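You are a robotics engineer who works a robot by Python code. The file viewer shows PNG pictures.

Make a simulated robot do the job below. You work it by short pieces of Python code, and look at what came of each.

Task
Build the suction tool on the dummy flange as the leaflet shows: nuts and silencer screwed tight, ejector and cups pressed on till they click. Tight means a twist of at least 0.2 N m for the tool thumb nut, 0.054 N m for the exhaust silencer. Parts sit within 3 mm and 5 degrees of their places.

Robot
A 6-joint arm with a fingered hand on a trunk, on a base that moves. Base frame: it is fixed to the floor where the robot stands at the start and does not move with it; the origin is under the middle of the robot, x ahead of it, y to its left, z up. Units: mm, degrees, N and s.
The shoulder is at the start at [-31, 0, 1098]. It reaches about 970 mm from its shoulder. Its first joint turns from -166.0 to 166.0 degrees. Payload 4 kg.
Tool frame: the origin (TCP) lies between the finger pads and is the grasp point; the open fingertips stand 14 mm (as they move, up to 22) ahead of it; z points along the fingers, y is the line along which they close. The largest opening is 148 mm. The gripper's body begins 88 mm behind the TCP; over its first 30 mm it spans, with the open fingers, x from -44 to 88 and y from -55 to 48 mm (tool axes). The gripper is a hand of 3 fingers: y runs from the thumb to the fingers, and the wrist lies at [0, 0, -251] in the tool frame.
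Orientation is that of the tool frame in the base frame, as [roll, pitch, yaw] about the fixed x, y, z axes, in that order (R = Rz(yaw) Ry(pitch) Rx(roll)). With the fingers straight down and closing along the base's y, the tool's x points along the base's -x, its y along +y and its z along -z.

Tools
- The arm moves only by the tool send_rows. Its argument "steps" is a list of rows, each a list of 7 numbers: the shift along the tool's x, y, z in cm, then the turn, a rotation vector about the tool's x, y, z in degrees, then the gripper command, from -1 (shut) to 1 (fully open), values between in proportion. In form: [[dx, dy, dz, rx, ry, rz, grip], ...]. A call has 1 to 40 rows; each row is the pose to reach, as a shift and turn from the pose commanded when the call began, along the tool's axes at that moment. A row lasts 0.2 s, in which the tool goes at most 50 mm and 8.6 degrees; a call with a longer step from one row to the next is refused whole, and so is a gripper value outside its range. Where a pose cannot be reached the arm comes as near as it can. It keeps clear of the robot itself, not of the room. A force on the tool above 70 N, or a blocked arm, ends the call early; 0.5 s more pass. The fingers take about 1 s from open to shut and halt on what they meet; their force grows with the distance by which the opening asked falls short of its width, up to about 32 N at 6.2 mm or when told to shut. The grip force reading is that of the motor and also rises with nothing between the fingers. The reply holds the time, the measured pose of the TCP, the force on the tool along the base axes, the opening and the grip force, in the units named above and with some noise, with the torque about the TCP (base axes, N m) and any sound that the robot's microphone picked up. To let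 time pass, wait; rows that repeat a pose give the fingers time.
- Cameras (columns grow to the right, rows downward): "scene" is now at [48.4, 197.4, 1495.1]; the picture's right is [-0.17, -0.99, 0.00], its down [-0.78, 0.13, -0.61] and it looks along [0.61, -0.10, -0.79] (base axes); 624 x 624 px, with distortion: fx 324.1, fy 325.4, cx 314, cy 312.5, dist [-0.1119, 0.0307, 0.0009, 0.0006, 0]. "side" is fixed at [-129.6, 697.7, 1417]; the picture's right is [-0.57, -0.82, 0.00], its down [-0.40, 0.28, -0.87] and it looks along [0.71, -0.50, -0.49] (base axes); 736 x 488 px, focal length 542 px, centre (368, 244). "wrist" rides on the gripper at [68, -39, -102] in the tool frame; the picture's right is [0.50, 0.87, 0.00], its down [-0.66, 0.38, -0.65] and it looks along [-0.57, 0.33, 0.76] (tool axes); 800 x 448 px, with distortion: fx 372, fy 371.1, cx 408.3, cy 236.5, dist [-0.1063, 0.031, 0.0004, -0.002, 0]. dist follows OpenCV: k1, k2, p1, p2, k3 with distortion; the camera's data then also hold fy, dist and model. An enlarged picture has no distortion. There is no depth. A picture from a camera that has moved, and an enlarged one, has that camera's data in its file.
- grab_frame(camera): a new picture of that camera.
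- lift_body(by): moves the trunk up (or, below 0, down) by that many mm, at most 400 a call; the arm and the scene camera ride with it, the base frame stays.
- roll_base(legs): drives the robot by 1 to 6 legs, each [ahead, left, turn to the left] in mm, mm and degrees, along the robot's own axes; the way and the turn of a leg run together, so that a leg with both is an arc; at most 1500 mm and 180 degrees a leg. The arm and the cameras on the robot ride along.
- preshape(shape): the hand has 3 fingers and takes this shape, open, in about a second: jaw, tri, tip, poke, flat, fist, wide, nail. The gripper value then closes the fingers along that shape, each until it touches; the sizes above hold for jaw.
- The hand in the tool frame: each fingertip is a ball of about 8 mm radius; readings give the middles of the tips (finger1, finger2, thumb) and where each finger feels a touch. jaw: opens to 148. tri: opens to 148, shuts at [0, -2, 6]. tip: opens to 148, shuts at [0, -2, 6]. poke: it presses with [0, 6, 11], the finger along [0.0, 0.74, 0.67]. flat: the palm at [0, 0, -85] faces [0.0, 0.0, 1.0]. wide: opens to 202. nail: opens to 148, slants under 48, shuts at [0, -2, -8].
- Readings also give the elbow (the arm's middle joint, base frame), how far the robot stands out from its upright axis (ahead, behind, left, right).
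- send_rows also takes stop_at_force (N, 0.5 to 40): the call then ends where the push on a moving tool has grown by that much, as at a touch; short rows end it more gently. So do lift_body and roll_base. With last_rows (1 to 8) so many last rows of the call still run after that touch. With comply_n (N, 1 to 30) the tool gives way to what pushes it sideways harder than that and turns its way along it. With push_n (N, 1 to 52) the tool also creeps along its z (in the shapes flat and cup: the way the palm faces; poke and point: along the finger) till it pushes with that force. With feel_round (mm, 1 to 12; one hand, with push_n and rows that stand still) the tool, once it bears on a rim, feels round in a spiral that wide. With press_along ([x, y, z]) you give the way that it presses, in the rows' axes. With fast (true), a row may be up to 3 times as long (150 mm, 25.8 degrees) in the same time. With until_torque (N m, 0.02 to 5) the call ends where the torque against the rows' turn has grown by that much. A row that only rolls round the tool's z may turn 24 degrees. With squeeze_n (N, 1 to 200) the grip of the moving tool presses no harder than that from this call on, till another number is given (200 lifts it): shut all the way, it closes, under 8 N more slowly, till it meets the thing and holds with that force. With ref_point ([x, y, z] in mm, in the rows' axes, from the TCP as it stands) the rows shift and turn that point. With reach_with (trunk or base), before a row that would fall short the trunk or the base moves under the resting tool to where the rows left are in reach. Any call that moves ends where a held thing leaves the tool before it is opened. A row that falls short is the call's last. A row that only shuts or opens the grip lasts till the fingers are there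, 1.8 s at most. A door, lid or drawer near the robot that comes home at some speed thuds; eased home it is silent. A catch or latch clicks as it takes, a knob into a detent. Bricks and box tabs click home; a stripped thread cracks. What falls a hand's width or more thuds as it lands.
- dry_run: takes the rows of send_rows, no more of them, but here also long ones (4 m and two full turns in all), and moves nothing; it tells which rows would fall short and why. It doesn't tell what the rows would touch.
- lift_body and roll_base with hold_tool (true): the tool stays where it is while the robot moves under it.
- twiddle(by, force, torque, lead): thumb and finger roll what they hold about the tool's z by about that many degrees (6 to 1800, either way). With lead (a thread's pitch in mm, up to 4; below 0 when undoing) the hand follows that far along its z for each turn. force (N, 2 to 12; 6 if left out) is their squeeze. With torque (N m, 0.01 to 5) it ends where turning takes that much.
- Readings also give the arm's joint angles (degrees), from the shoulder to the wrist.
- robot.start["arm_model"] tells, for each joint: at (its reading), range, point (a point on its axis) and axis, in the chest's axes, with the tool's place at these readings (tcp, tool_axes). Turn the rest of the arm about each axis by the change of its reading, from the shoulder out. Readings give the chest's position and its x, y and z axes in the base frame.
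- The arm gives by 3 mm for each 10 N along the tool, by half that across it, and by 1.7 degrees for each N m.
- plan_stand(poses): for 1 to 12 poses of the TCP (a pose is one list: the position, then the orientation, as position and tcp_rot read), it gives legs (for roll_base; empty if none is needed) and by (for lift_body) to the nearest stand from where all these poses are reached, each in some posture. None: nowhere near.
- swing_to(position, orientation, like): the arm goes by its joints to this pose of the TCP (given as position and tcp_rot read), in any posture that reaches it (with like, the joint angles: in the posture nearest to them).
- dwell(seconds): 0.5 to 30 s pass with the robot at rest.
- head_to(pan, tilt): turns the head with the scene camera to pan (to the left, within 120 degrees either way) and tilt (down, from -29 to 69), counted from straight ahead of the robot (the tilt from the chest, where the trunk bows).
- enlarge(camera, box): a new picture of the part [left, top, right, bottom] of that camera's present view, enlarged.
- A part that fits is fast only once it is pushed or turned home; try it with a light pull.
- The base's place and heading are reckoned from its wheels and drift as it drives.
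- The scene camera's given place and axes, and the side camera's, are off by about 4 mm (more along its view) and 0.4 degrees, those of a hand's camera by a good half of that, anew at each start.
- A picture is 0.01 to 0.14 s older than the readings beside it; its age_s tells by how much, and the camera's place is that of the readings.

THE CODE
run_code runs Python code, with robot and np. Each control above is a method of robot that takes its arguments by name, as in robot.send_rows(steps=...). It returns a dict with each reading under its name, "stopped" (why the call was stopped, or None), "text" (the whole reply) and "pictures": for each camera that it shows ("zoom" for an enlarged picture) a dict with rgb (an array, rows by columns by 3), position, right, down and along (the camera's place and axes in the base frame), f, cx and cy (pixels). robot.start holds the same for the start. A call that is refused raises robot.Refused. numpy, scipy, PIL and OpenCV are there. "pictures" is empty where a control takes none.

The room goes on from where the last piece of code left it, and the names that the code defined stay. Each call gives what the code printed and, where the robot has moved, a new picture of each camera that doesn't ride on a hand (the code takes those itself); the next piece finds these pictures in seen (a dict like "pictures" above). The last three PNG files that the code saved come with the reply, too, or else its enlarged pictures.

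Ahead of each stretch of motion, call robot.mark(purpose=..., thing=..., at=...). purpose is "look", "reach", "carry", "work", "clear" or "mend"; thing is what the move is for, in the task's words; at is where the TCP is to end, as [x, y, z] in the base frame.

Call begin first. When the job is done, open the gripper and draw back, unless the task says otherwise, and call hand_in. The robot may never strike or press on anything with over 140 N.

Request:
begin()

```text
The code runs in /workdir/runs/start0.
time_s: 0.0
position: [297.6, -175.3, 1141.7]
tcp_rot: [-180.0, 0.1, 180.0]
ft_force: [-0.2, -0.1, -0.3]
moment: [0.01, 0.02, -0.01]
finger_gap: 147.8
finger_force: 0.1
shape: jaw
fingertips: [[70.5, 41.5, 5.8], [-71.2, 41.1, 6.3], [-0.7, -81.8, 6.0]]
joint angles: [32.2, -8.3, 0.0, 110.1, 5.0, 70.8, -123.5]
elbow: [17.5, 10.4, 1472.8]
trunk travel left (down, up): [-250.0, 67.0]
robot x, y, heading: [-3.6, 0.1, 0.1]
stands out: [380.0, 293.0, 346.0, 266.0]
chest position: [-61.4, -0.7, 1103.6]
chest axes: [[0.988, 0.0, -0.1542], [0.0, 1.0, 0.0], [0.1542, 0.0, 0.988]]
head pan, tilt: [-9.6, 52.1]
at 0 s; pictures: scene, side
```

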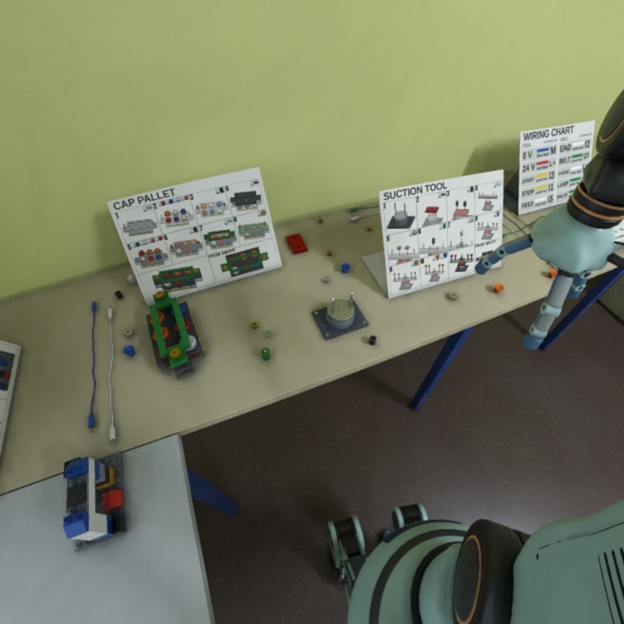

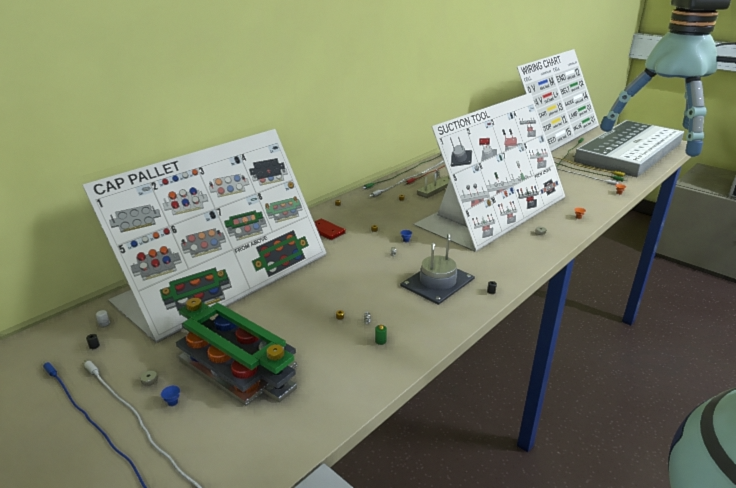

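```python
import numpy as np, cv2
from PIL import Image
print(robot.start.keys())
for k,v in robot.start.items():
    if k not in('pictures',): print(k, v)
r=robot.enlarge(camera='scene',box=[372,160,512,300])
print(r['text'])
z=r['pictures']['zoom']; print({k:(v if k!='rgb' else v.shape) for k,v in z.items()})
```

```text
dict_keys(['stopped', 'text', 'time_s', 'position', 'tcp_rot', 'ft_force', 'moment', 'finger_gap', 'finger_force', 'shape', 'fingertips', 'joint angles', 'elbow', 'trunk travel left (down, up)', 'robot x, y, heading', 'stands out', 'chest position', 'chest axes', 'head pan, tilt', 'pictures', 'arm_model'])
stopped None
text time_s: 0.0
position: [297.6, -175.3, 1141.7]
tcp_rot: [-180.0, 0.1, 180.0]
ft_force: [-0.2, -0.1, -0.3]
moment: [0.01, 0.02, -0.01]
finger_gap: 147.8
finger_force: 0.1
shape: jaw
fingertips: [[70.5, 41.5, 5.8], [-71.2, 41.1, 6.3], [-0.7, -81.8, 6.0]]
joint angles: [32.2, -8.3, 0.0, 110.1, 5.0, 70.8, -123.5]
elbow: [17.5, 10.4, 1472.8]
trunk travel left (down, up): [-250.0, 67.0]
robot x, y, heading: [-3.6, 0.1, 0.1]
stands out: [380.0, 293.0, 346.0, 266.0]
chest position: [-61.4, -0.7, 1103.6]
chest axes: [[0.988, 0.0, -0.1542], [0.0, 1.0, 0.0], [0.1542, 0.0, 0.988]]
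head pan, tilt: [-9.6, 52.1]
time_s 0.0
position [297.6, -175.3, 1141.7]
tcp_rot [-180.0, 0.1, 180.0]
ft_force [-0.2, -0.1, -0.3]
moment [0.01, 0.02, -0.01]
finger_gap 147.8
finger_force 0.1
shape jaw
fingertips [[70.5, 41.5, 5.8], [-71.2, 41.1, 6.3], [-0.7, -81.8, 6.0]]
joint angles [32.2, -8.3, 0.0, 110.1, 5.0, 70.8, -123.5]
elbow [17.5, 10.4, 1472.8]
trunk travel left (down, up) [-250.0, 67.0]
robot x, y, heading [-3.6, 0.1, 0.1]
stands out [380.0, 293.0, 346.0, 266.0]
chest position [-61.4, -0.7, 1103.6]
chest axes [[0.988, 0.0, -0.1542], [0.0, 1.0, 0.0], [0.1542, 0.0, 0.988]]
head pan, tilt [-9.6, 52.1]
arm_model {'at': [32.17, -8.32, 0.0, 110.11, 4.99, 70.75, -123.51], 'range': [[-164.0, 164.0], [-84.0, 118.0], [0.0, 0.0], [2.0, 147.0], [-164.0, 164.0], [-115.0, 115.0], [-172.0, 172.0]], 'point': [[30.0, 0.0, -167.5], [30.0, 0.0, 0.0], [16.2, 8.7, 111.1], [16.0, 8.8, 376.0], [114.2, -52.9, 390.6], [308.9, -175.4, 342.6], [319.7, -175.4, 273.4]], 'axis': [[0.0, 0.0, -1.0], [0.5324, 0.8465, 0.0], [0.0, 0.0, 0.0], [0.5324, 0.8465, 0.0], [0.8287, -0.5212, -0.2042], [0.5454, 0.8339, 0.0851], [0.1542, -0.0001, -0.988]], 'slides': [False, False, False, False, False, False, False], 'tcp': [347.6, -175.4, 94.9], 'tool_axes': [[-0.988, -0.0001, -0.1542], [-0.0001, 1.0, -0.0001], [0.1542, -0.0001, -0.988]]}
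4.09 times; it has an f, cx and cy of its own
{'position': array([  48.4,  197.4, 1495.1]), 'right': array([-0.1674, -0.9859,  0.    ]), 'down': array([-0.7779,  0.1321, -0.6143]), 'along': array([ 0.6057, -0.1028, -0.789 ]), 'f': 1325.2, 'cx': -238.1, 'cy': 668.7, 'age_s': 0.053, 'rgb': (624, 624, 3)}
at 0 s; pictures: 002_zoom.png
```

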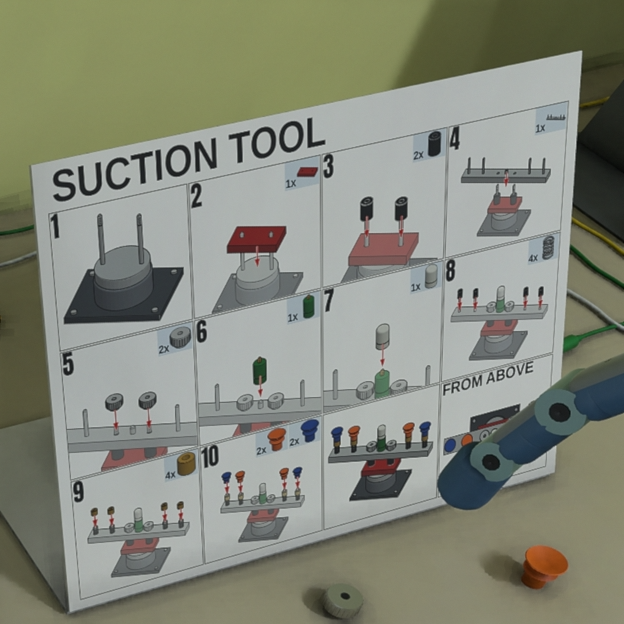

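```python
def zoom(cam,box,name=None,scale=1):
    r=robot.enlarge(camera=cam,box=list(box))
    z=r['pictures']['zoom']
    if name:
        im=Image.fromarray(z['rgb'])
        if scale!=1: im=im.resize((int(im.width*scale),int(im.height*scale)),Image.LANCZOS)
        im.save(name)
    return z
a=zoom('scene',[378,182,448,252],'a.png',1.6)
b=zoom('scene',[438,170,508,240],'b.png',1.6)
c=zoom('scene',[380,232,450,302],'c.png',1.6)
```

```text
at 0 s; pictures: a.png, b.png, c.png
```

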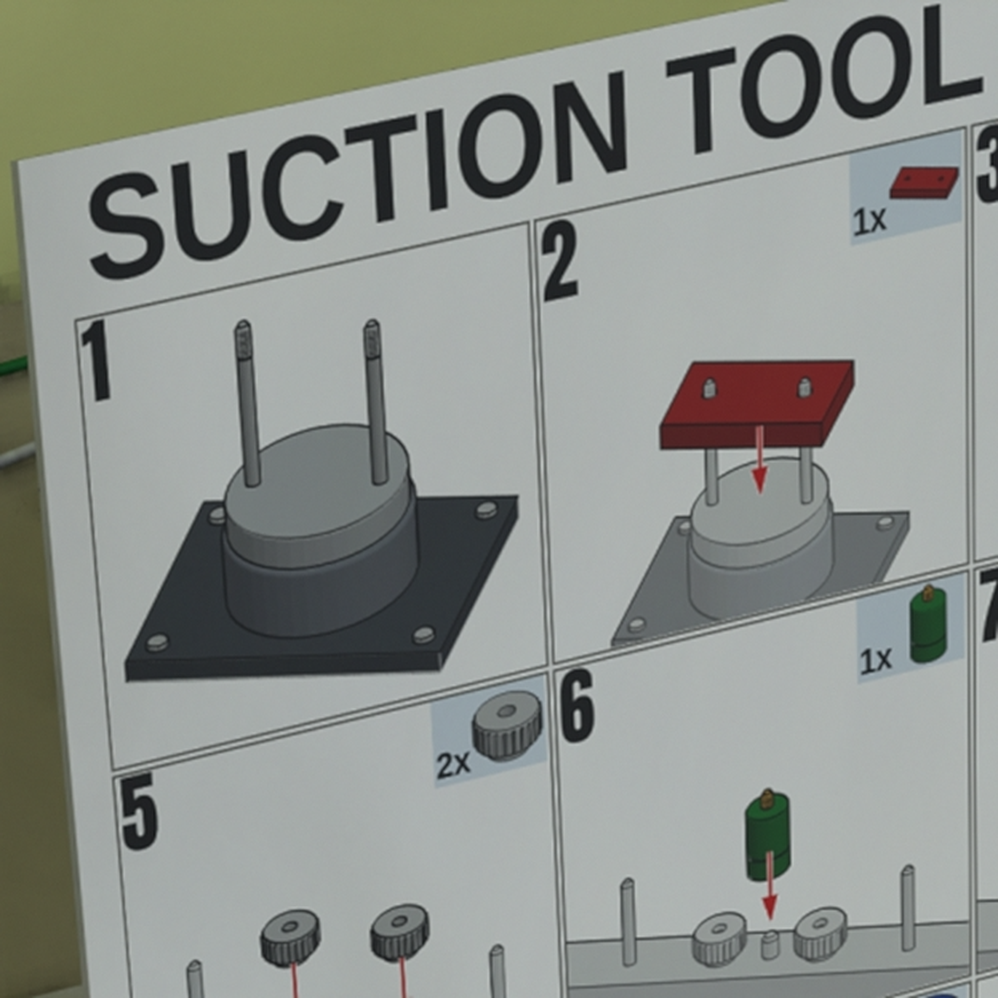

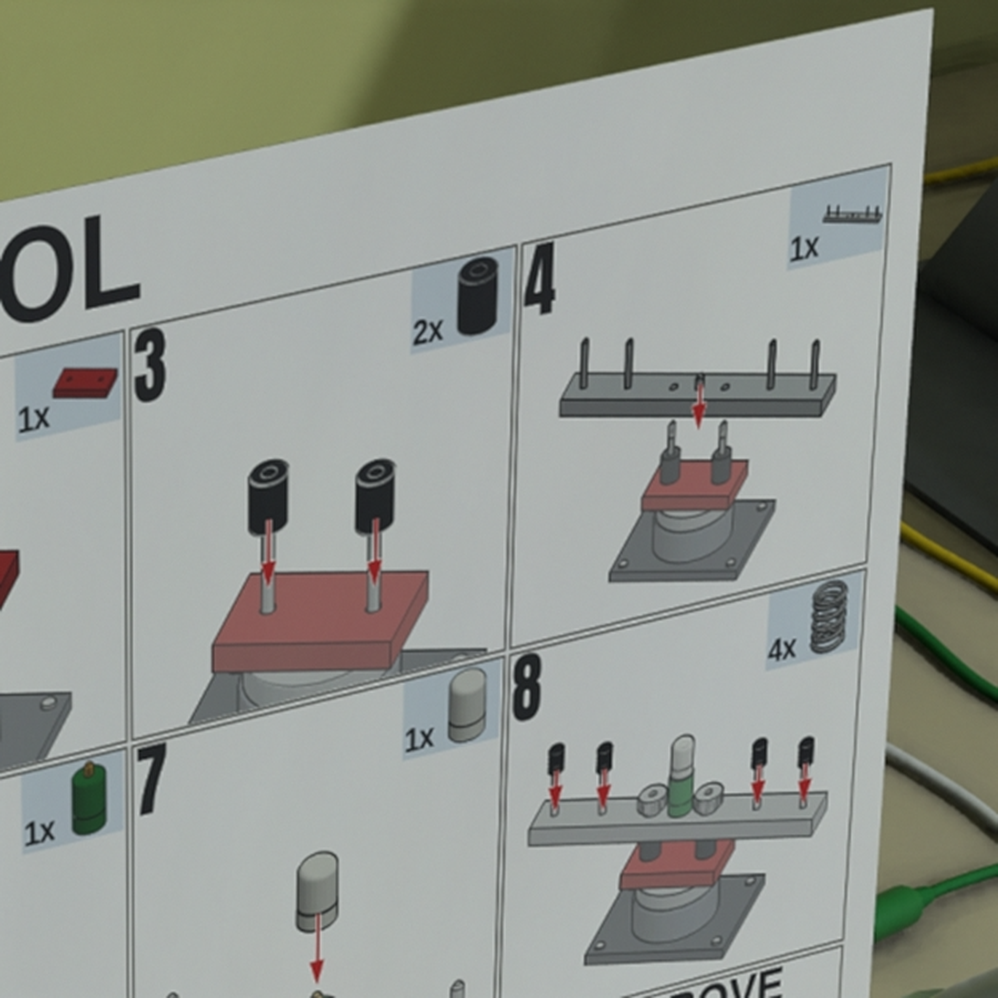

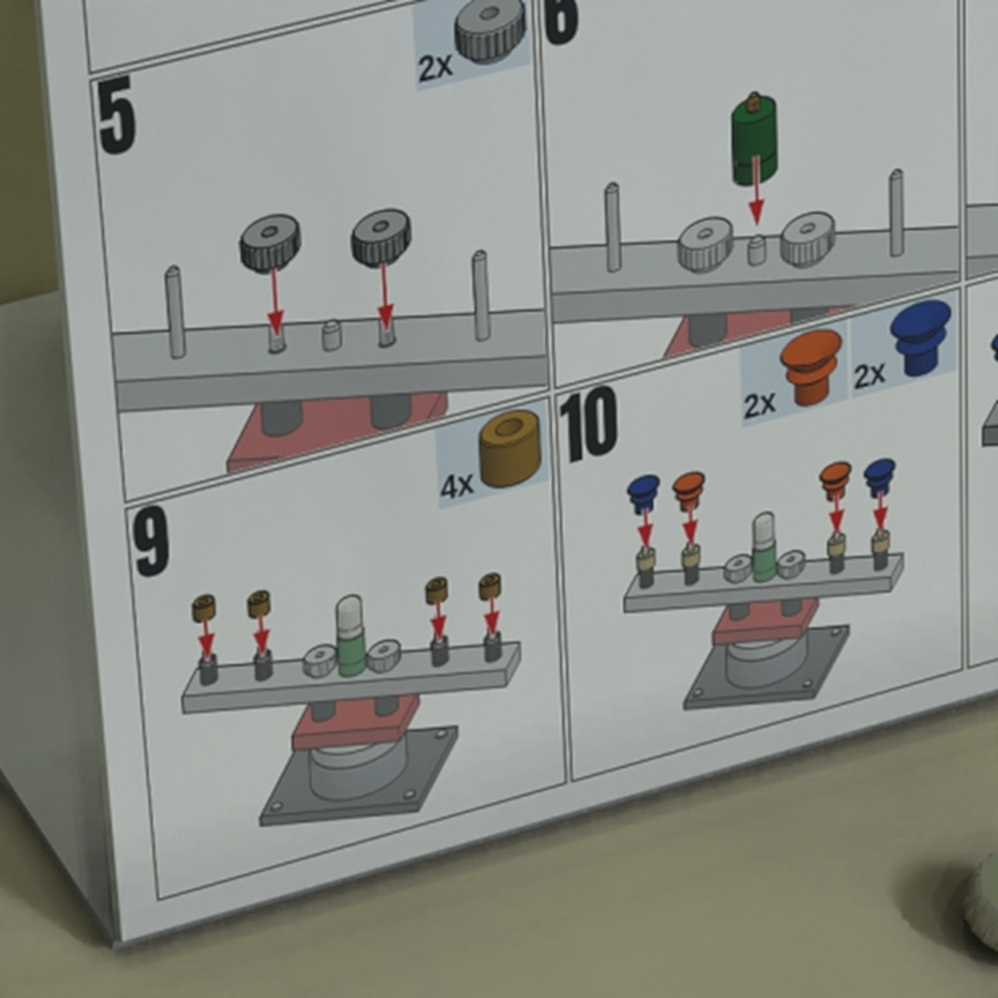

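```python
a=zoom('scene',[438,218,508,288],'a.png',1.6)
b=zoom('side',[480,140,570,230],'b.png',1.6)
c=zoom('side',[425,85,585,255],'c.png',1.6)
```

```text
at 0 s; pictures: a.png, b.png, c.png
```

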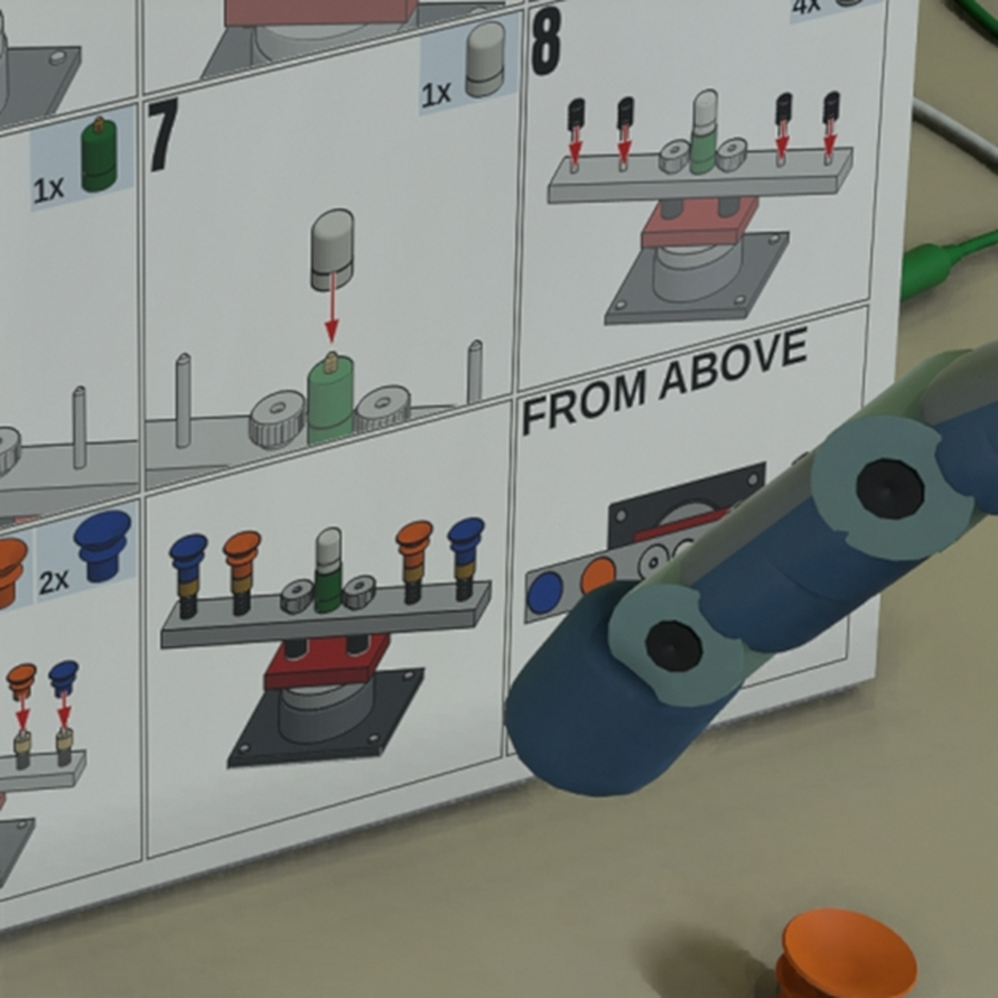

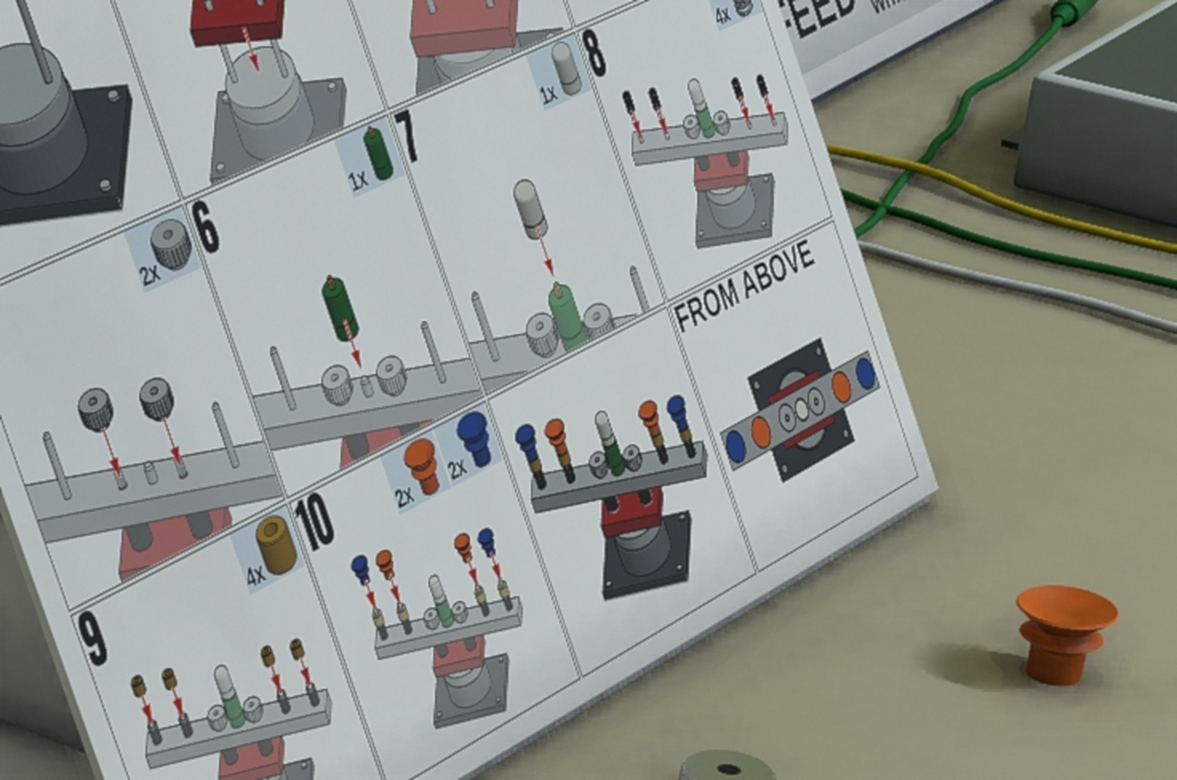

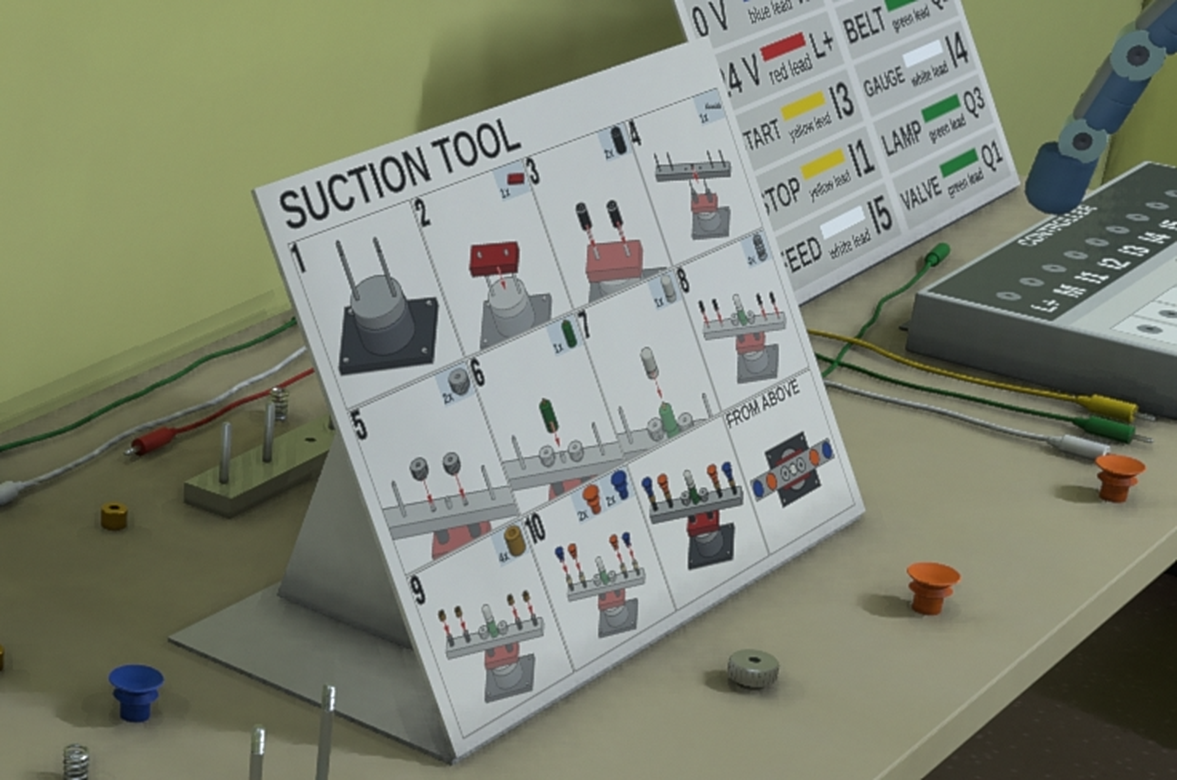

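```python
a=zoom('scene',[240,270,400,380],'a.png',1.6)
b=zoom('scene',[270,190,400,300],'b.png',1.6)
c=zoom('scene',[80,255,210,385],'c.png',1.6)
```

```text
at 0 s; pictures: a.png, b.png, c.png
```

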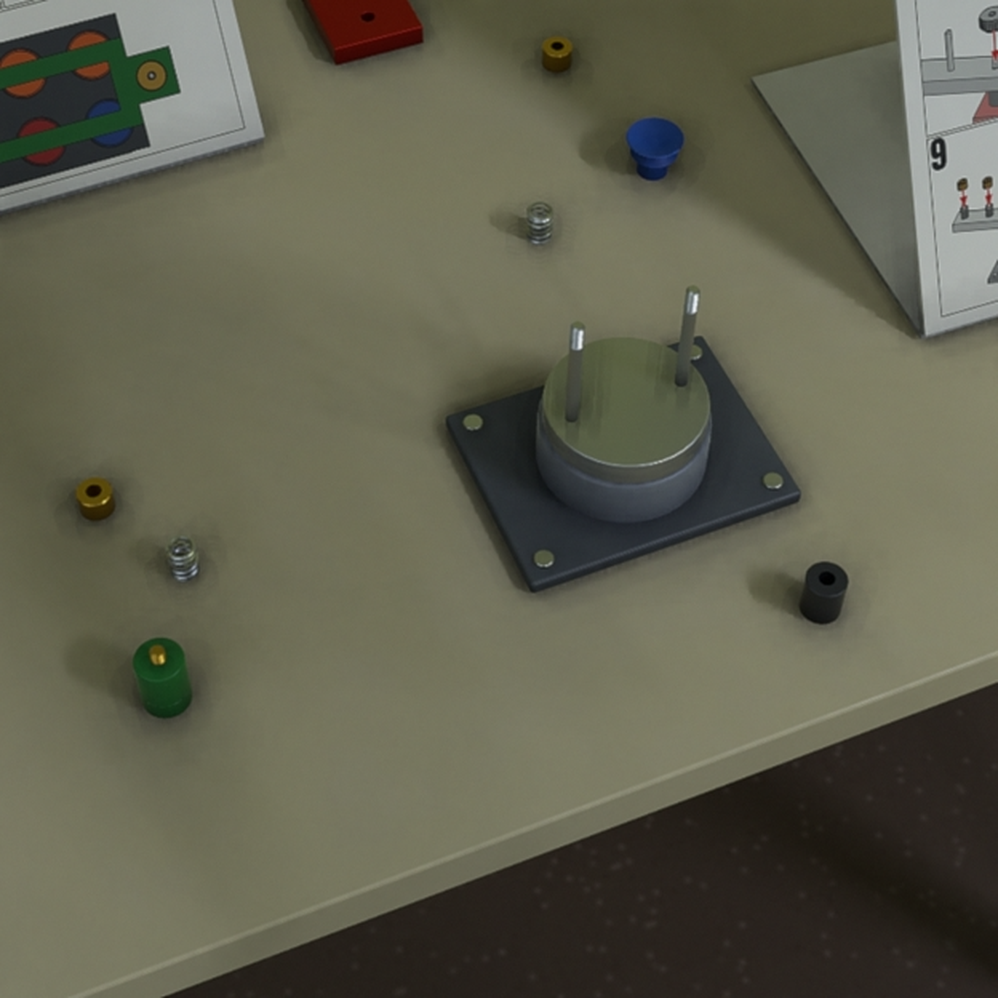

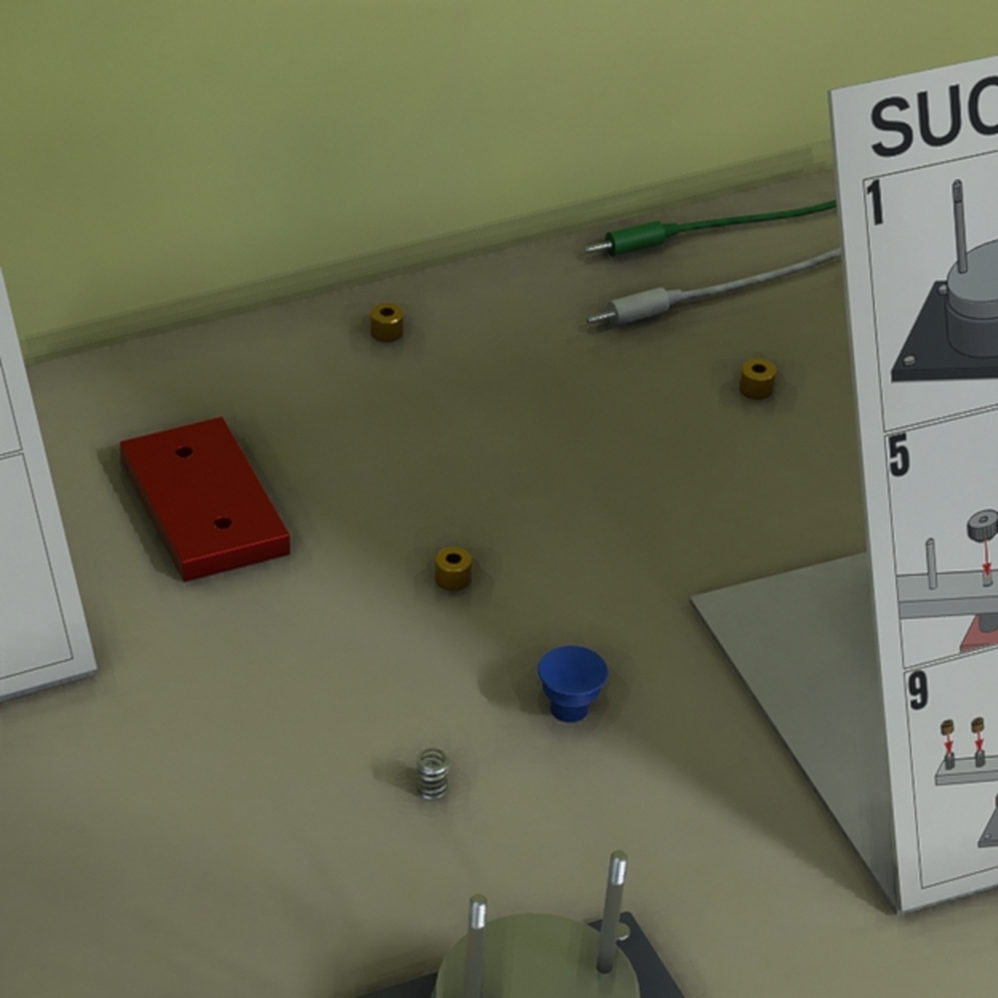

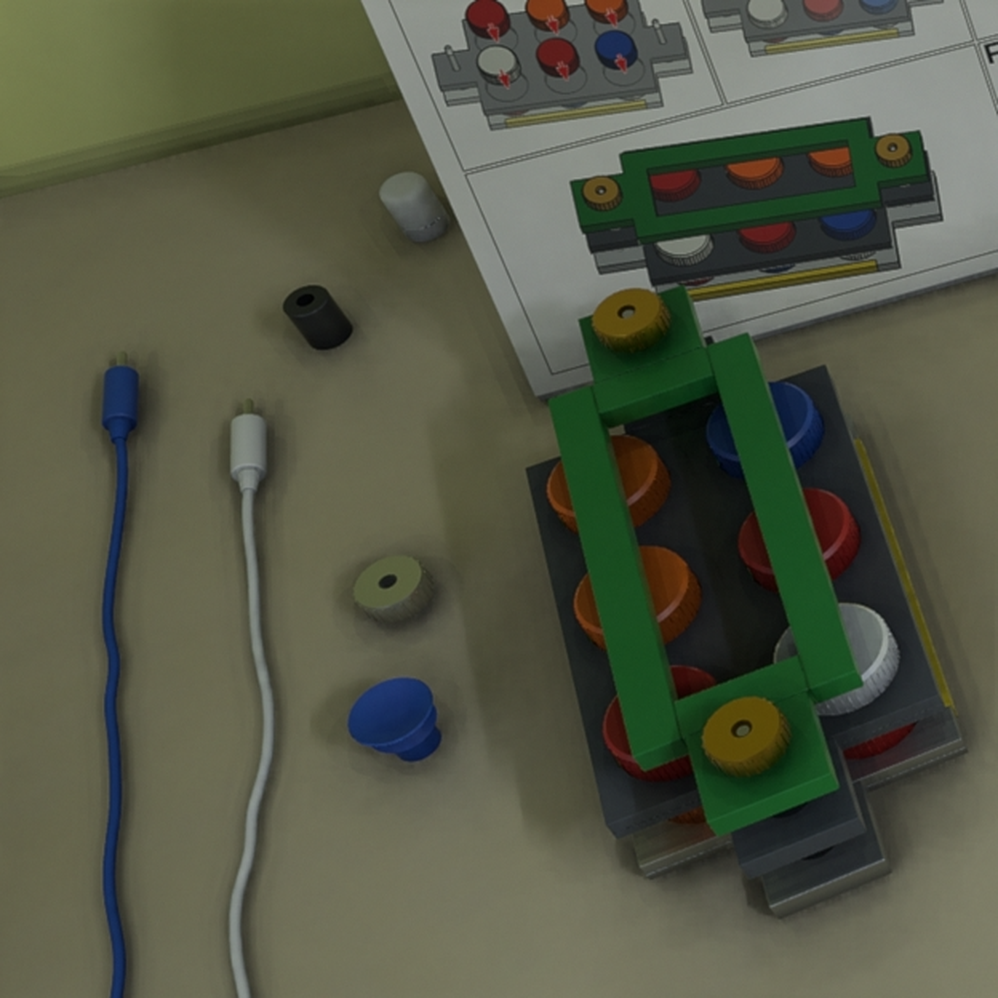

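```python
a=zoom('side',[320,230,510,356],'a.png',1.6)
b=zoom('side',[305,150,465,260],'b.png',1.6)
c=zoom('side',[60,295,230,415],'c.png',1.6)
```

```text
at 0 s; pictures: a.png, b.png, c.png
```

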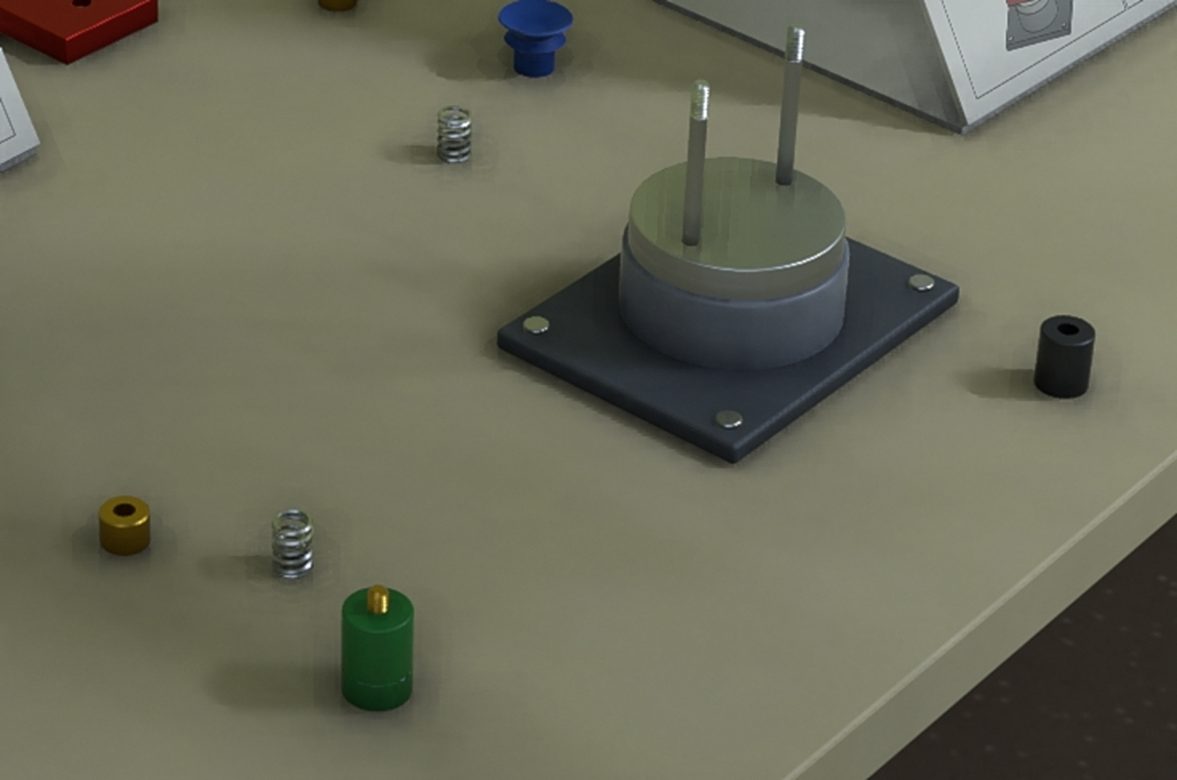

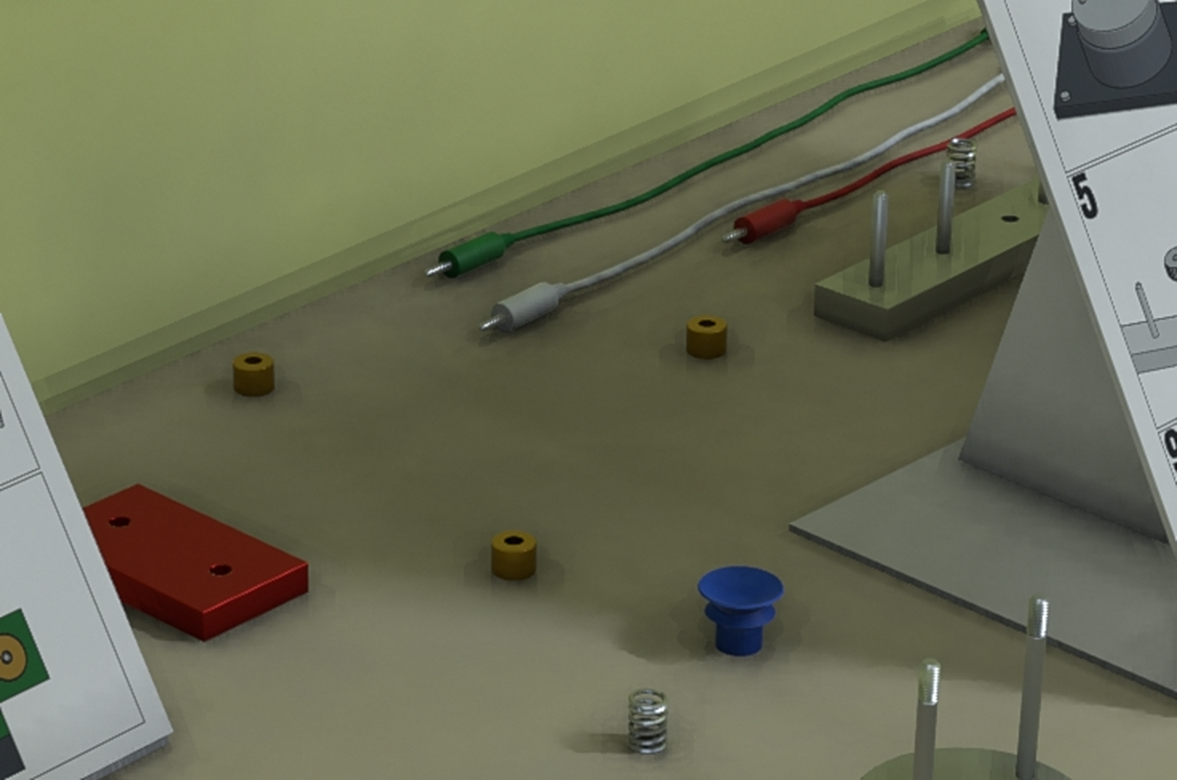

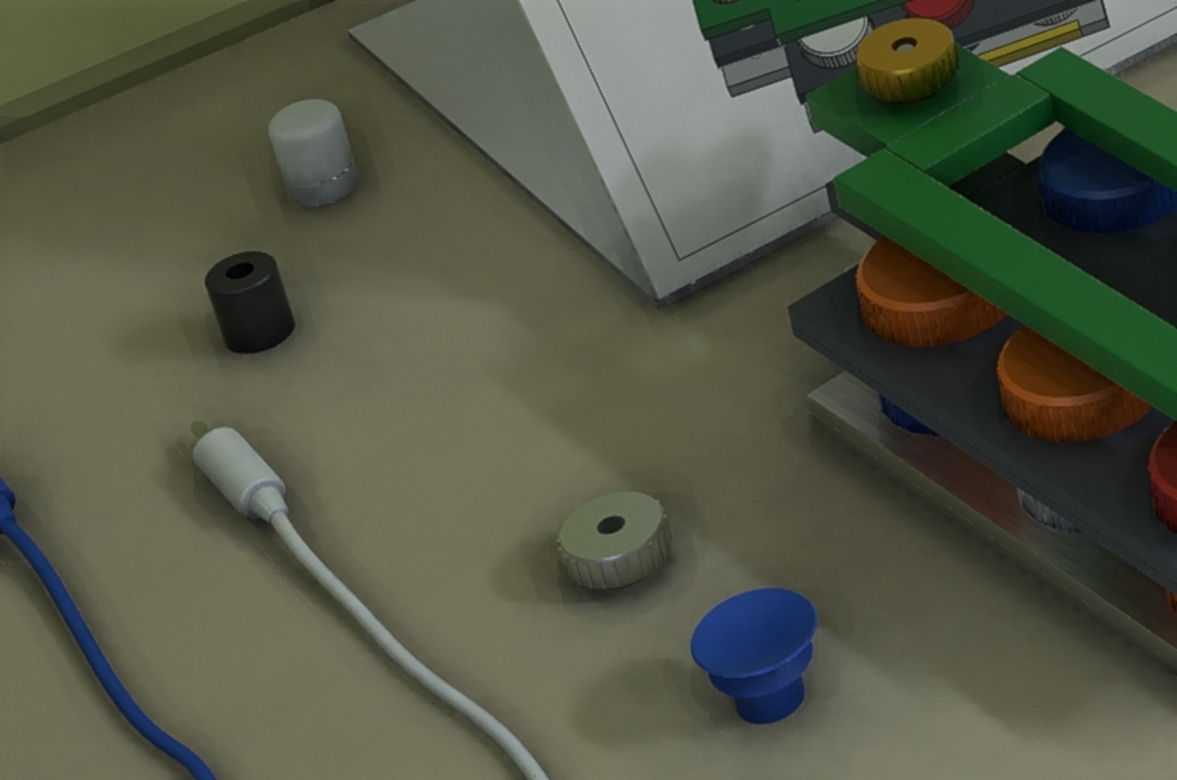

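```python
from scipy.spatial.transform import Rotation as Rot
from scipy.optimize import least_squares
np.set_printoptions(precision=2,suppress=True,linewidth=160)
def camR(c): 
    M=np.array([c['right'],c['down'],c['along']],float)
    U,S,Vt=np.linalg.svd(M); return U@Vt
def Kd(c):
    K=np.array([[c['f'],0,c['cx']],[0,c.get('fy',c['f']),c['cy']],[0,0,1.]])
    d=np.array(c.get('dist',[0,0,0,0,0]) if c.get('dist') is not None else [0]*5,float)
    return K,d
def ray(c,uv):
    K,d=Kd(c)
    p=cv2.undistortPointsIter(np.array([[uv]],float),K,d,None,None,(3,50,1e-9))[0,0]
    v=camR(c).T@np.array([p[0],p[1],1.]); return np.array(c['position'],float),v/np.linalg.norm(v)
def proj(c,P):
    K,d=Kd(c); P=np.atleast_2d(np.array(P,float))
    Q=(P-np.array(c['position']))@camR(c).T
    uv,_=cv2.projectPoints(Q,np.zeros(3),np.zeros(3),K,d); uv=uv[:,0]
    return uv if len(uv)>1 else uv[0]
def onz(c,uv,z):
    o,v=ray(c,uv); return o+v*(z-o[2])/v[2]
def tri(*obs):
    A=np.zeros((3,3));b=np.zeros(3);rs=[]
    for c,uv in obs:
        o,v=ray(c,uv); M=np.eye(3)-np.outer(v,v); A+=M;b+=M@o; rs.append((o,M))
    P=np.linalg.solve(A,b)
    return P,[round(float(np.linalg.norm(M@(P-o))),2) for o,M in rs]
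Z={}
Z['s1']=zoom('scene',[240,270,400,380]);Z['s2']=zoom('scene',[270,190,400,300]);Z['s3']=zoom('scene',[80,255,210,385])
Z['d1']=zoom('side',[320,230,510,356]);Z['d2']=zoom('side',[305,150,465,260]);Z['d3']=zoom('side',[60,295,230,415])
def s(u,v): return ((u+.5)/1.6-.5,(v+.5)/1.6-.5)
obs={
'studL top':(('s1',577,326),('d1',701,84)),
'studR top':(('s1',693,289),('d1',796,30)),
'studL base':(('s1',572,418),('d1',691,242)),
'studR base':(('s1',682,383),('d1',785,181)),
'base corner FL':(('s1',533,591),('d1',735,463)),
'screwFL':(('s1',544,558),('d1',729,418)),
'screwBL':(('s1',473,422),('d1',536,324)),
'screwFR':(('s1',773,481),('d1',921,282)),
'spacer1 top':(('s1',827,578),('d1',1068,329)),
'bush1 top':(('s1',94,491),('d1',124,510)),
'spring1 top':(('s1',180,546),('d1',292,518)),
'ejector tip':(('s1',157,650),('d1',378,588)),
'spring2 top':(('s1',539,210),('d1',454,113)),
'blue1 top':(('s2',573,669),('d2',741,586)),
'bush2 top':(('s2',453,559),('d2',514,540)),
'bush3 top':(('s2',387,313),('d2',253,360)),
'bush4 top':(('s2',759,369),('d2',707,323)),
'plate hole near':(('s2',223,523),('d2',220,570)),
'plate hole far':(('s2',184,452),('d2',119,521)),
'plate corner NL top':(('s2',183,565),('d2',203,613)),
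'plate corner NL bot':(('s2',185,580),('d2',205,640)),
'plate corner NR top':(('s2',290,537),('d2',307,564)),
'plate corner FR top':(('s2',222,417),('d2',139,484)),
'leaflet foot BL':(('s2',691,598),('d2',790,526)),
'leaflet FL':(('s1',924,335),('d1',963,132)),
'spacer2 top':(('s3',306,300),('d3',240,270)),
'silencer top':(('s3',405,190),('d3',306,118)),
'nut1 top':(('s3',388,581),('d3',611,524)),
'blue2 top':(('s3',391,711),('d3',754,632)),
'capleaf FL':(('s3',535,398),('d3',663,305)),
}
P0={}
for k,o in obs.items():
    P,e=tri(*[(Z[n],s(u,v)) for n,u,v in o]); P0[k]=P; print(k,P,e)
Z['s4']=zoom('scene',[435,235,575,325],'a.png',1.6)
Z['d4']=zoom('side',[520,150,650,250],'b.png',1.6)
```

```text
studL top [551.01  67.02 895.81] [2.55, 2.55]
studR top [562.76  16.7  894.66] [2.05, 2.05]
studL base [550.91  66.55 836.95] [2.71, 2.71]
studR base [560.83  17.02 837.98] [2.75, 2.75]
base corner FL [496.63  92.11 792.59] [2.19, 2.19]
screwFL [507.04  85.84 801.  ] [2.54, 2.54]
screwBL [583.43 102.9  801.1 ] [2.88, 2.88]
screwFR [529.06 -18.8  801.93] [2.54, 2.54]
spacer1 top [468.91 -23.87 814.28] [2.13, 2.13]
bush1 top [573.38 269.78 801.97] [3.18, 3.18]
spring1 top [533.74 235.33 808.77] [3.04, 3.04]
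ejector tip [473.88 247.28 826.28] [3.05, 3.05]
spring2 top [696.16  51.68 811.08] [3.03, 3.03]
blue1 top [729.95 -12.27 816.27] [2.92, 2.92]
bush2 top [813.15  19.62 806.61] [3.42, 3.42]
bush3 top [984.85  16.67 807.03] [4.05, 4.05]
bush4 top [ 912.59 -141.09  808.81] [3.45, 3.45]
plate hole near [854.53 111.67 804.68] [3.64, 3.64]
plate hole far [903.54 122.16 805.3 ] [3.87, 3.87]
plate corner NL top [831.59 132.09 804.57] [4.0, 4.0]
plate corner NL bot [833.14 131.27 793.95] [3.37, 3.37]
plate corner NR top [841.82  84.79 804.16] [3.9, 3.9]
plate corner FR top [923.91 102.31 805.6 ] [3.63, 3.63]
leaflet foot BL [782.81 -76.85 796.74] [3.02, 3.02]
leaflet FL [ 602.83 -111.63  794.38] [2.04, 2.04]
spacer2 top [748.59 668.13 811.53] [3.91, 3.91]
silencer top [805.   639.03 814.08] [4.49, 4.49]
nut1 top [604.21 612.94 803.28] [3.58, 3.58]
blue2 top [539.65 596.56 810.62] [3.44, 3.44]
capleaf FL [693.86 576.63 794.49] [2.9, 2.9]
at 0 s; pictures: a.png, b.png
```

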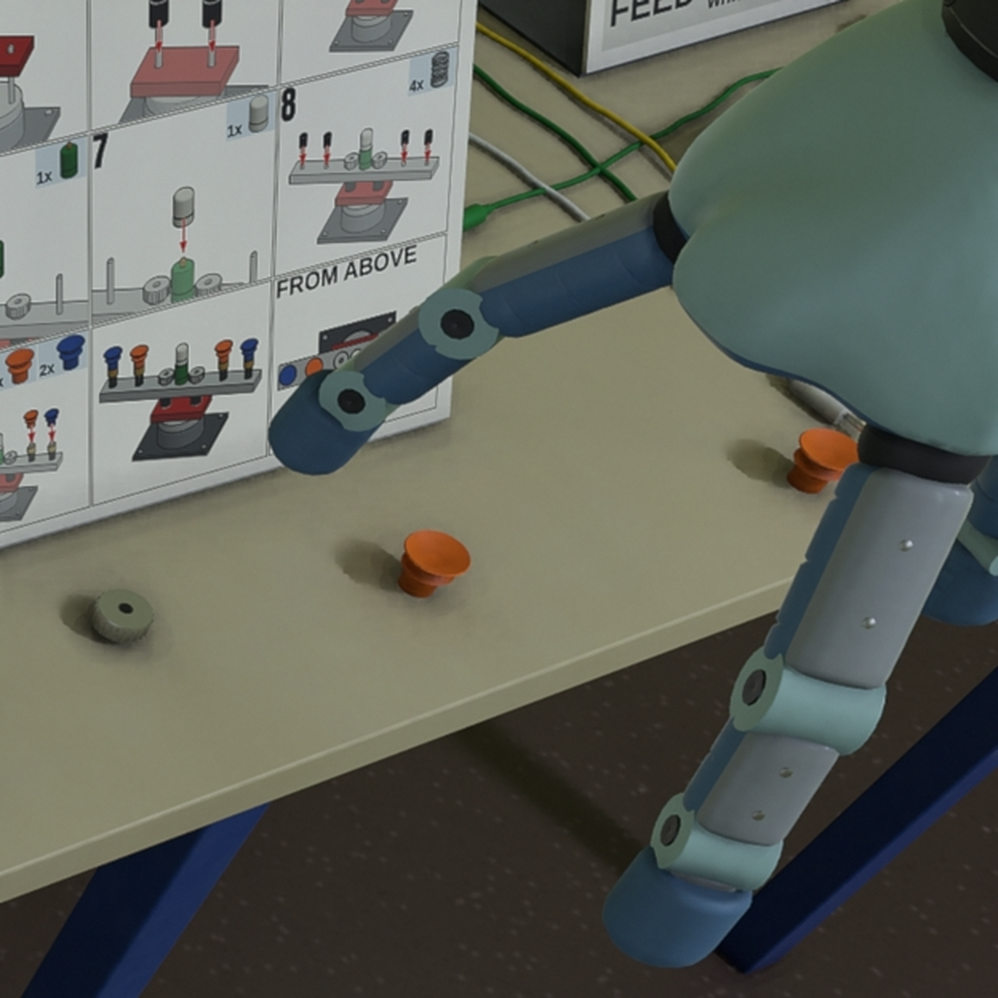

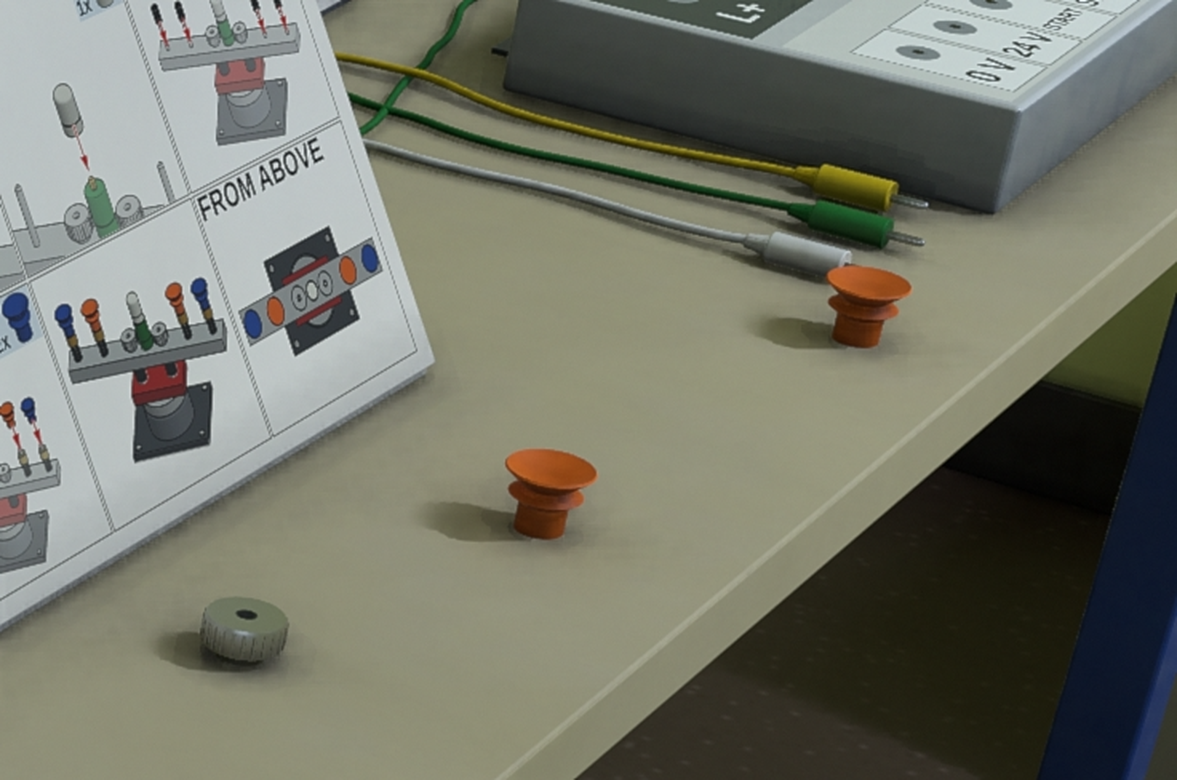

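```python
obs={
'nut2 top':(('s4',125,608),('d4',246,614)),
'or1 top':(('s4',436,554),('d4',551,469)),
'or2 top':(('s4',829,452),('d4',869,284)),
'leaflet FR':(('s4',450,418),('d4',433,368)),
}
for k,o in obs.items():
    P,e=tri(*[(Z[n],s(u,v)) for n,u,v in o]); P0[k]=P; print(k,P,e)
S0=robot.start['pictures']['scene'];D0=robot.start['pictures']['side']
for k,(a,b) in {'suction TL':((379,191),(432,125)),'suction TR':((503,170),(536,92)),'cap TL':((107,202),(84,184)),'cap TR':((260,167),(275,129)),'cap FR':((282,266),(326,253)),'wiring TL':((520,131),(516,64))}.items():
    P,e=tri((S0,a),(D0,b)); P0[k]=P; print(k,P,e)
print('wall',onz(Z['s2'],s(100,352),794),onz(Z['s2'],s(800,170),796),onz(Z['s3'],s(20,195),792))
print('front edge',onz(Z['s1'],s(100,945),792),onz(Z['s1'],s(990,655),792),onz(Z['s4'],s(770,583),793))
print('table2',onz(S0,(180,435),793),onz(S0,(213,620),793),onz(S0,(5,493),793))
print('bar',[onz(Z['d2'],s(u,v),z) for u,v,z in [(815,316,797),(886,339,797),(877,284,809),(944,251,809),(1010,218,809)]])
print('spring3',onz(Z['d2'],s(962,183),797))
r=robot.grab_frame(camera='wrist'); w=r['pictures']['wrist']; print({k:v for k,v in w.items() if k!='rgb'})
Image.fromarray(w['rgb']).save('a.png')
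a=zoom('side',[400,160,460,205],'b.png',1.6)
```

```text
nut2 top [ 570.82 -294.55  811.61] [1.72, 1.72]
or1 top [ 568.78 -436.65  822.44] [1.26, 1.26]
or2 top [ 592.55 -643.31  827.46] [0.56, 0.56]
leaflet FR [ 665.55 -508.93  802.57] [1.4, 1.4]
suction TL [ 743.52  -84.49 1055.18] [3.93, 3.93]
suction TR [ 767.13 -446.5  1075.04] [0.81, 0.81]
cap TL [ 838.38  606.73 1050.69] [3.75, 3.75]
cap TR [ 932.09  203.52 1048.35] [4.55, 4.55]
cap FR [783.2  174.54 797.55] [3.27, 3.27]
wiring TL [1034.24 -678.19 1069.75] [5.7, 5.7]
wall [989.27 148.97 794.  ] [1073.56 -210.85  796.  ] [847.87 813.5  792.  ]
front edge [368.37 278.89 792.  ] [432.8  -86.85 792.  ] [ 547.86 -605.78  793.  ]
table2 [304.11 450.53 793.  ] [-21.7  380.51 793.  ] [232.16 812.9  793.  ]
bar [array([ 920.27, -197.97,  797.  ]), array([ 887.99, -206.78,  797.  ]), array([ 909.56, -219.62,  809.  ]), array([ 919.13, -262.32,  809.  ]), array([ 929.31, -306.31,  809.  ])]
spring3 [ 990.03 -334.85  797.  ]
{'position': array([ 229.8, -214.1, 1244.8]), 'right': array([-0.5 ,  0.87, -0.  ]), 'down': array([0.66, 0.38, 0.65]), 'along': array([ 0.57,  0.33, -0.76]), 'f': 372.0, 'cx': 408.3, 'cy': 236.5, 'fy': 371.1, 'dist': array([-0.11,  0.03,  0.  , -0.  ,  0.  ]), 'model': 'radial', 'age_s': 0.039}
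at 0 s; pictures: a.png, b.png
```

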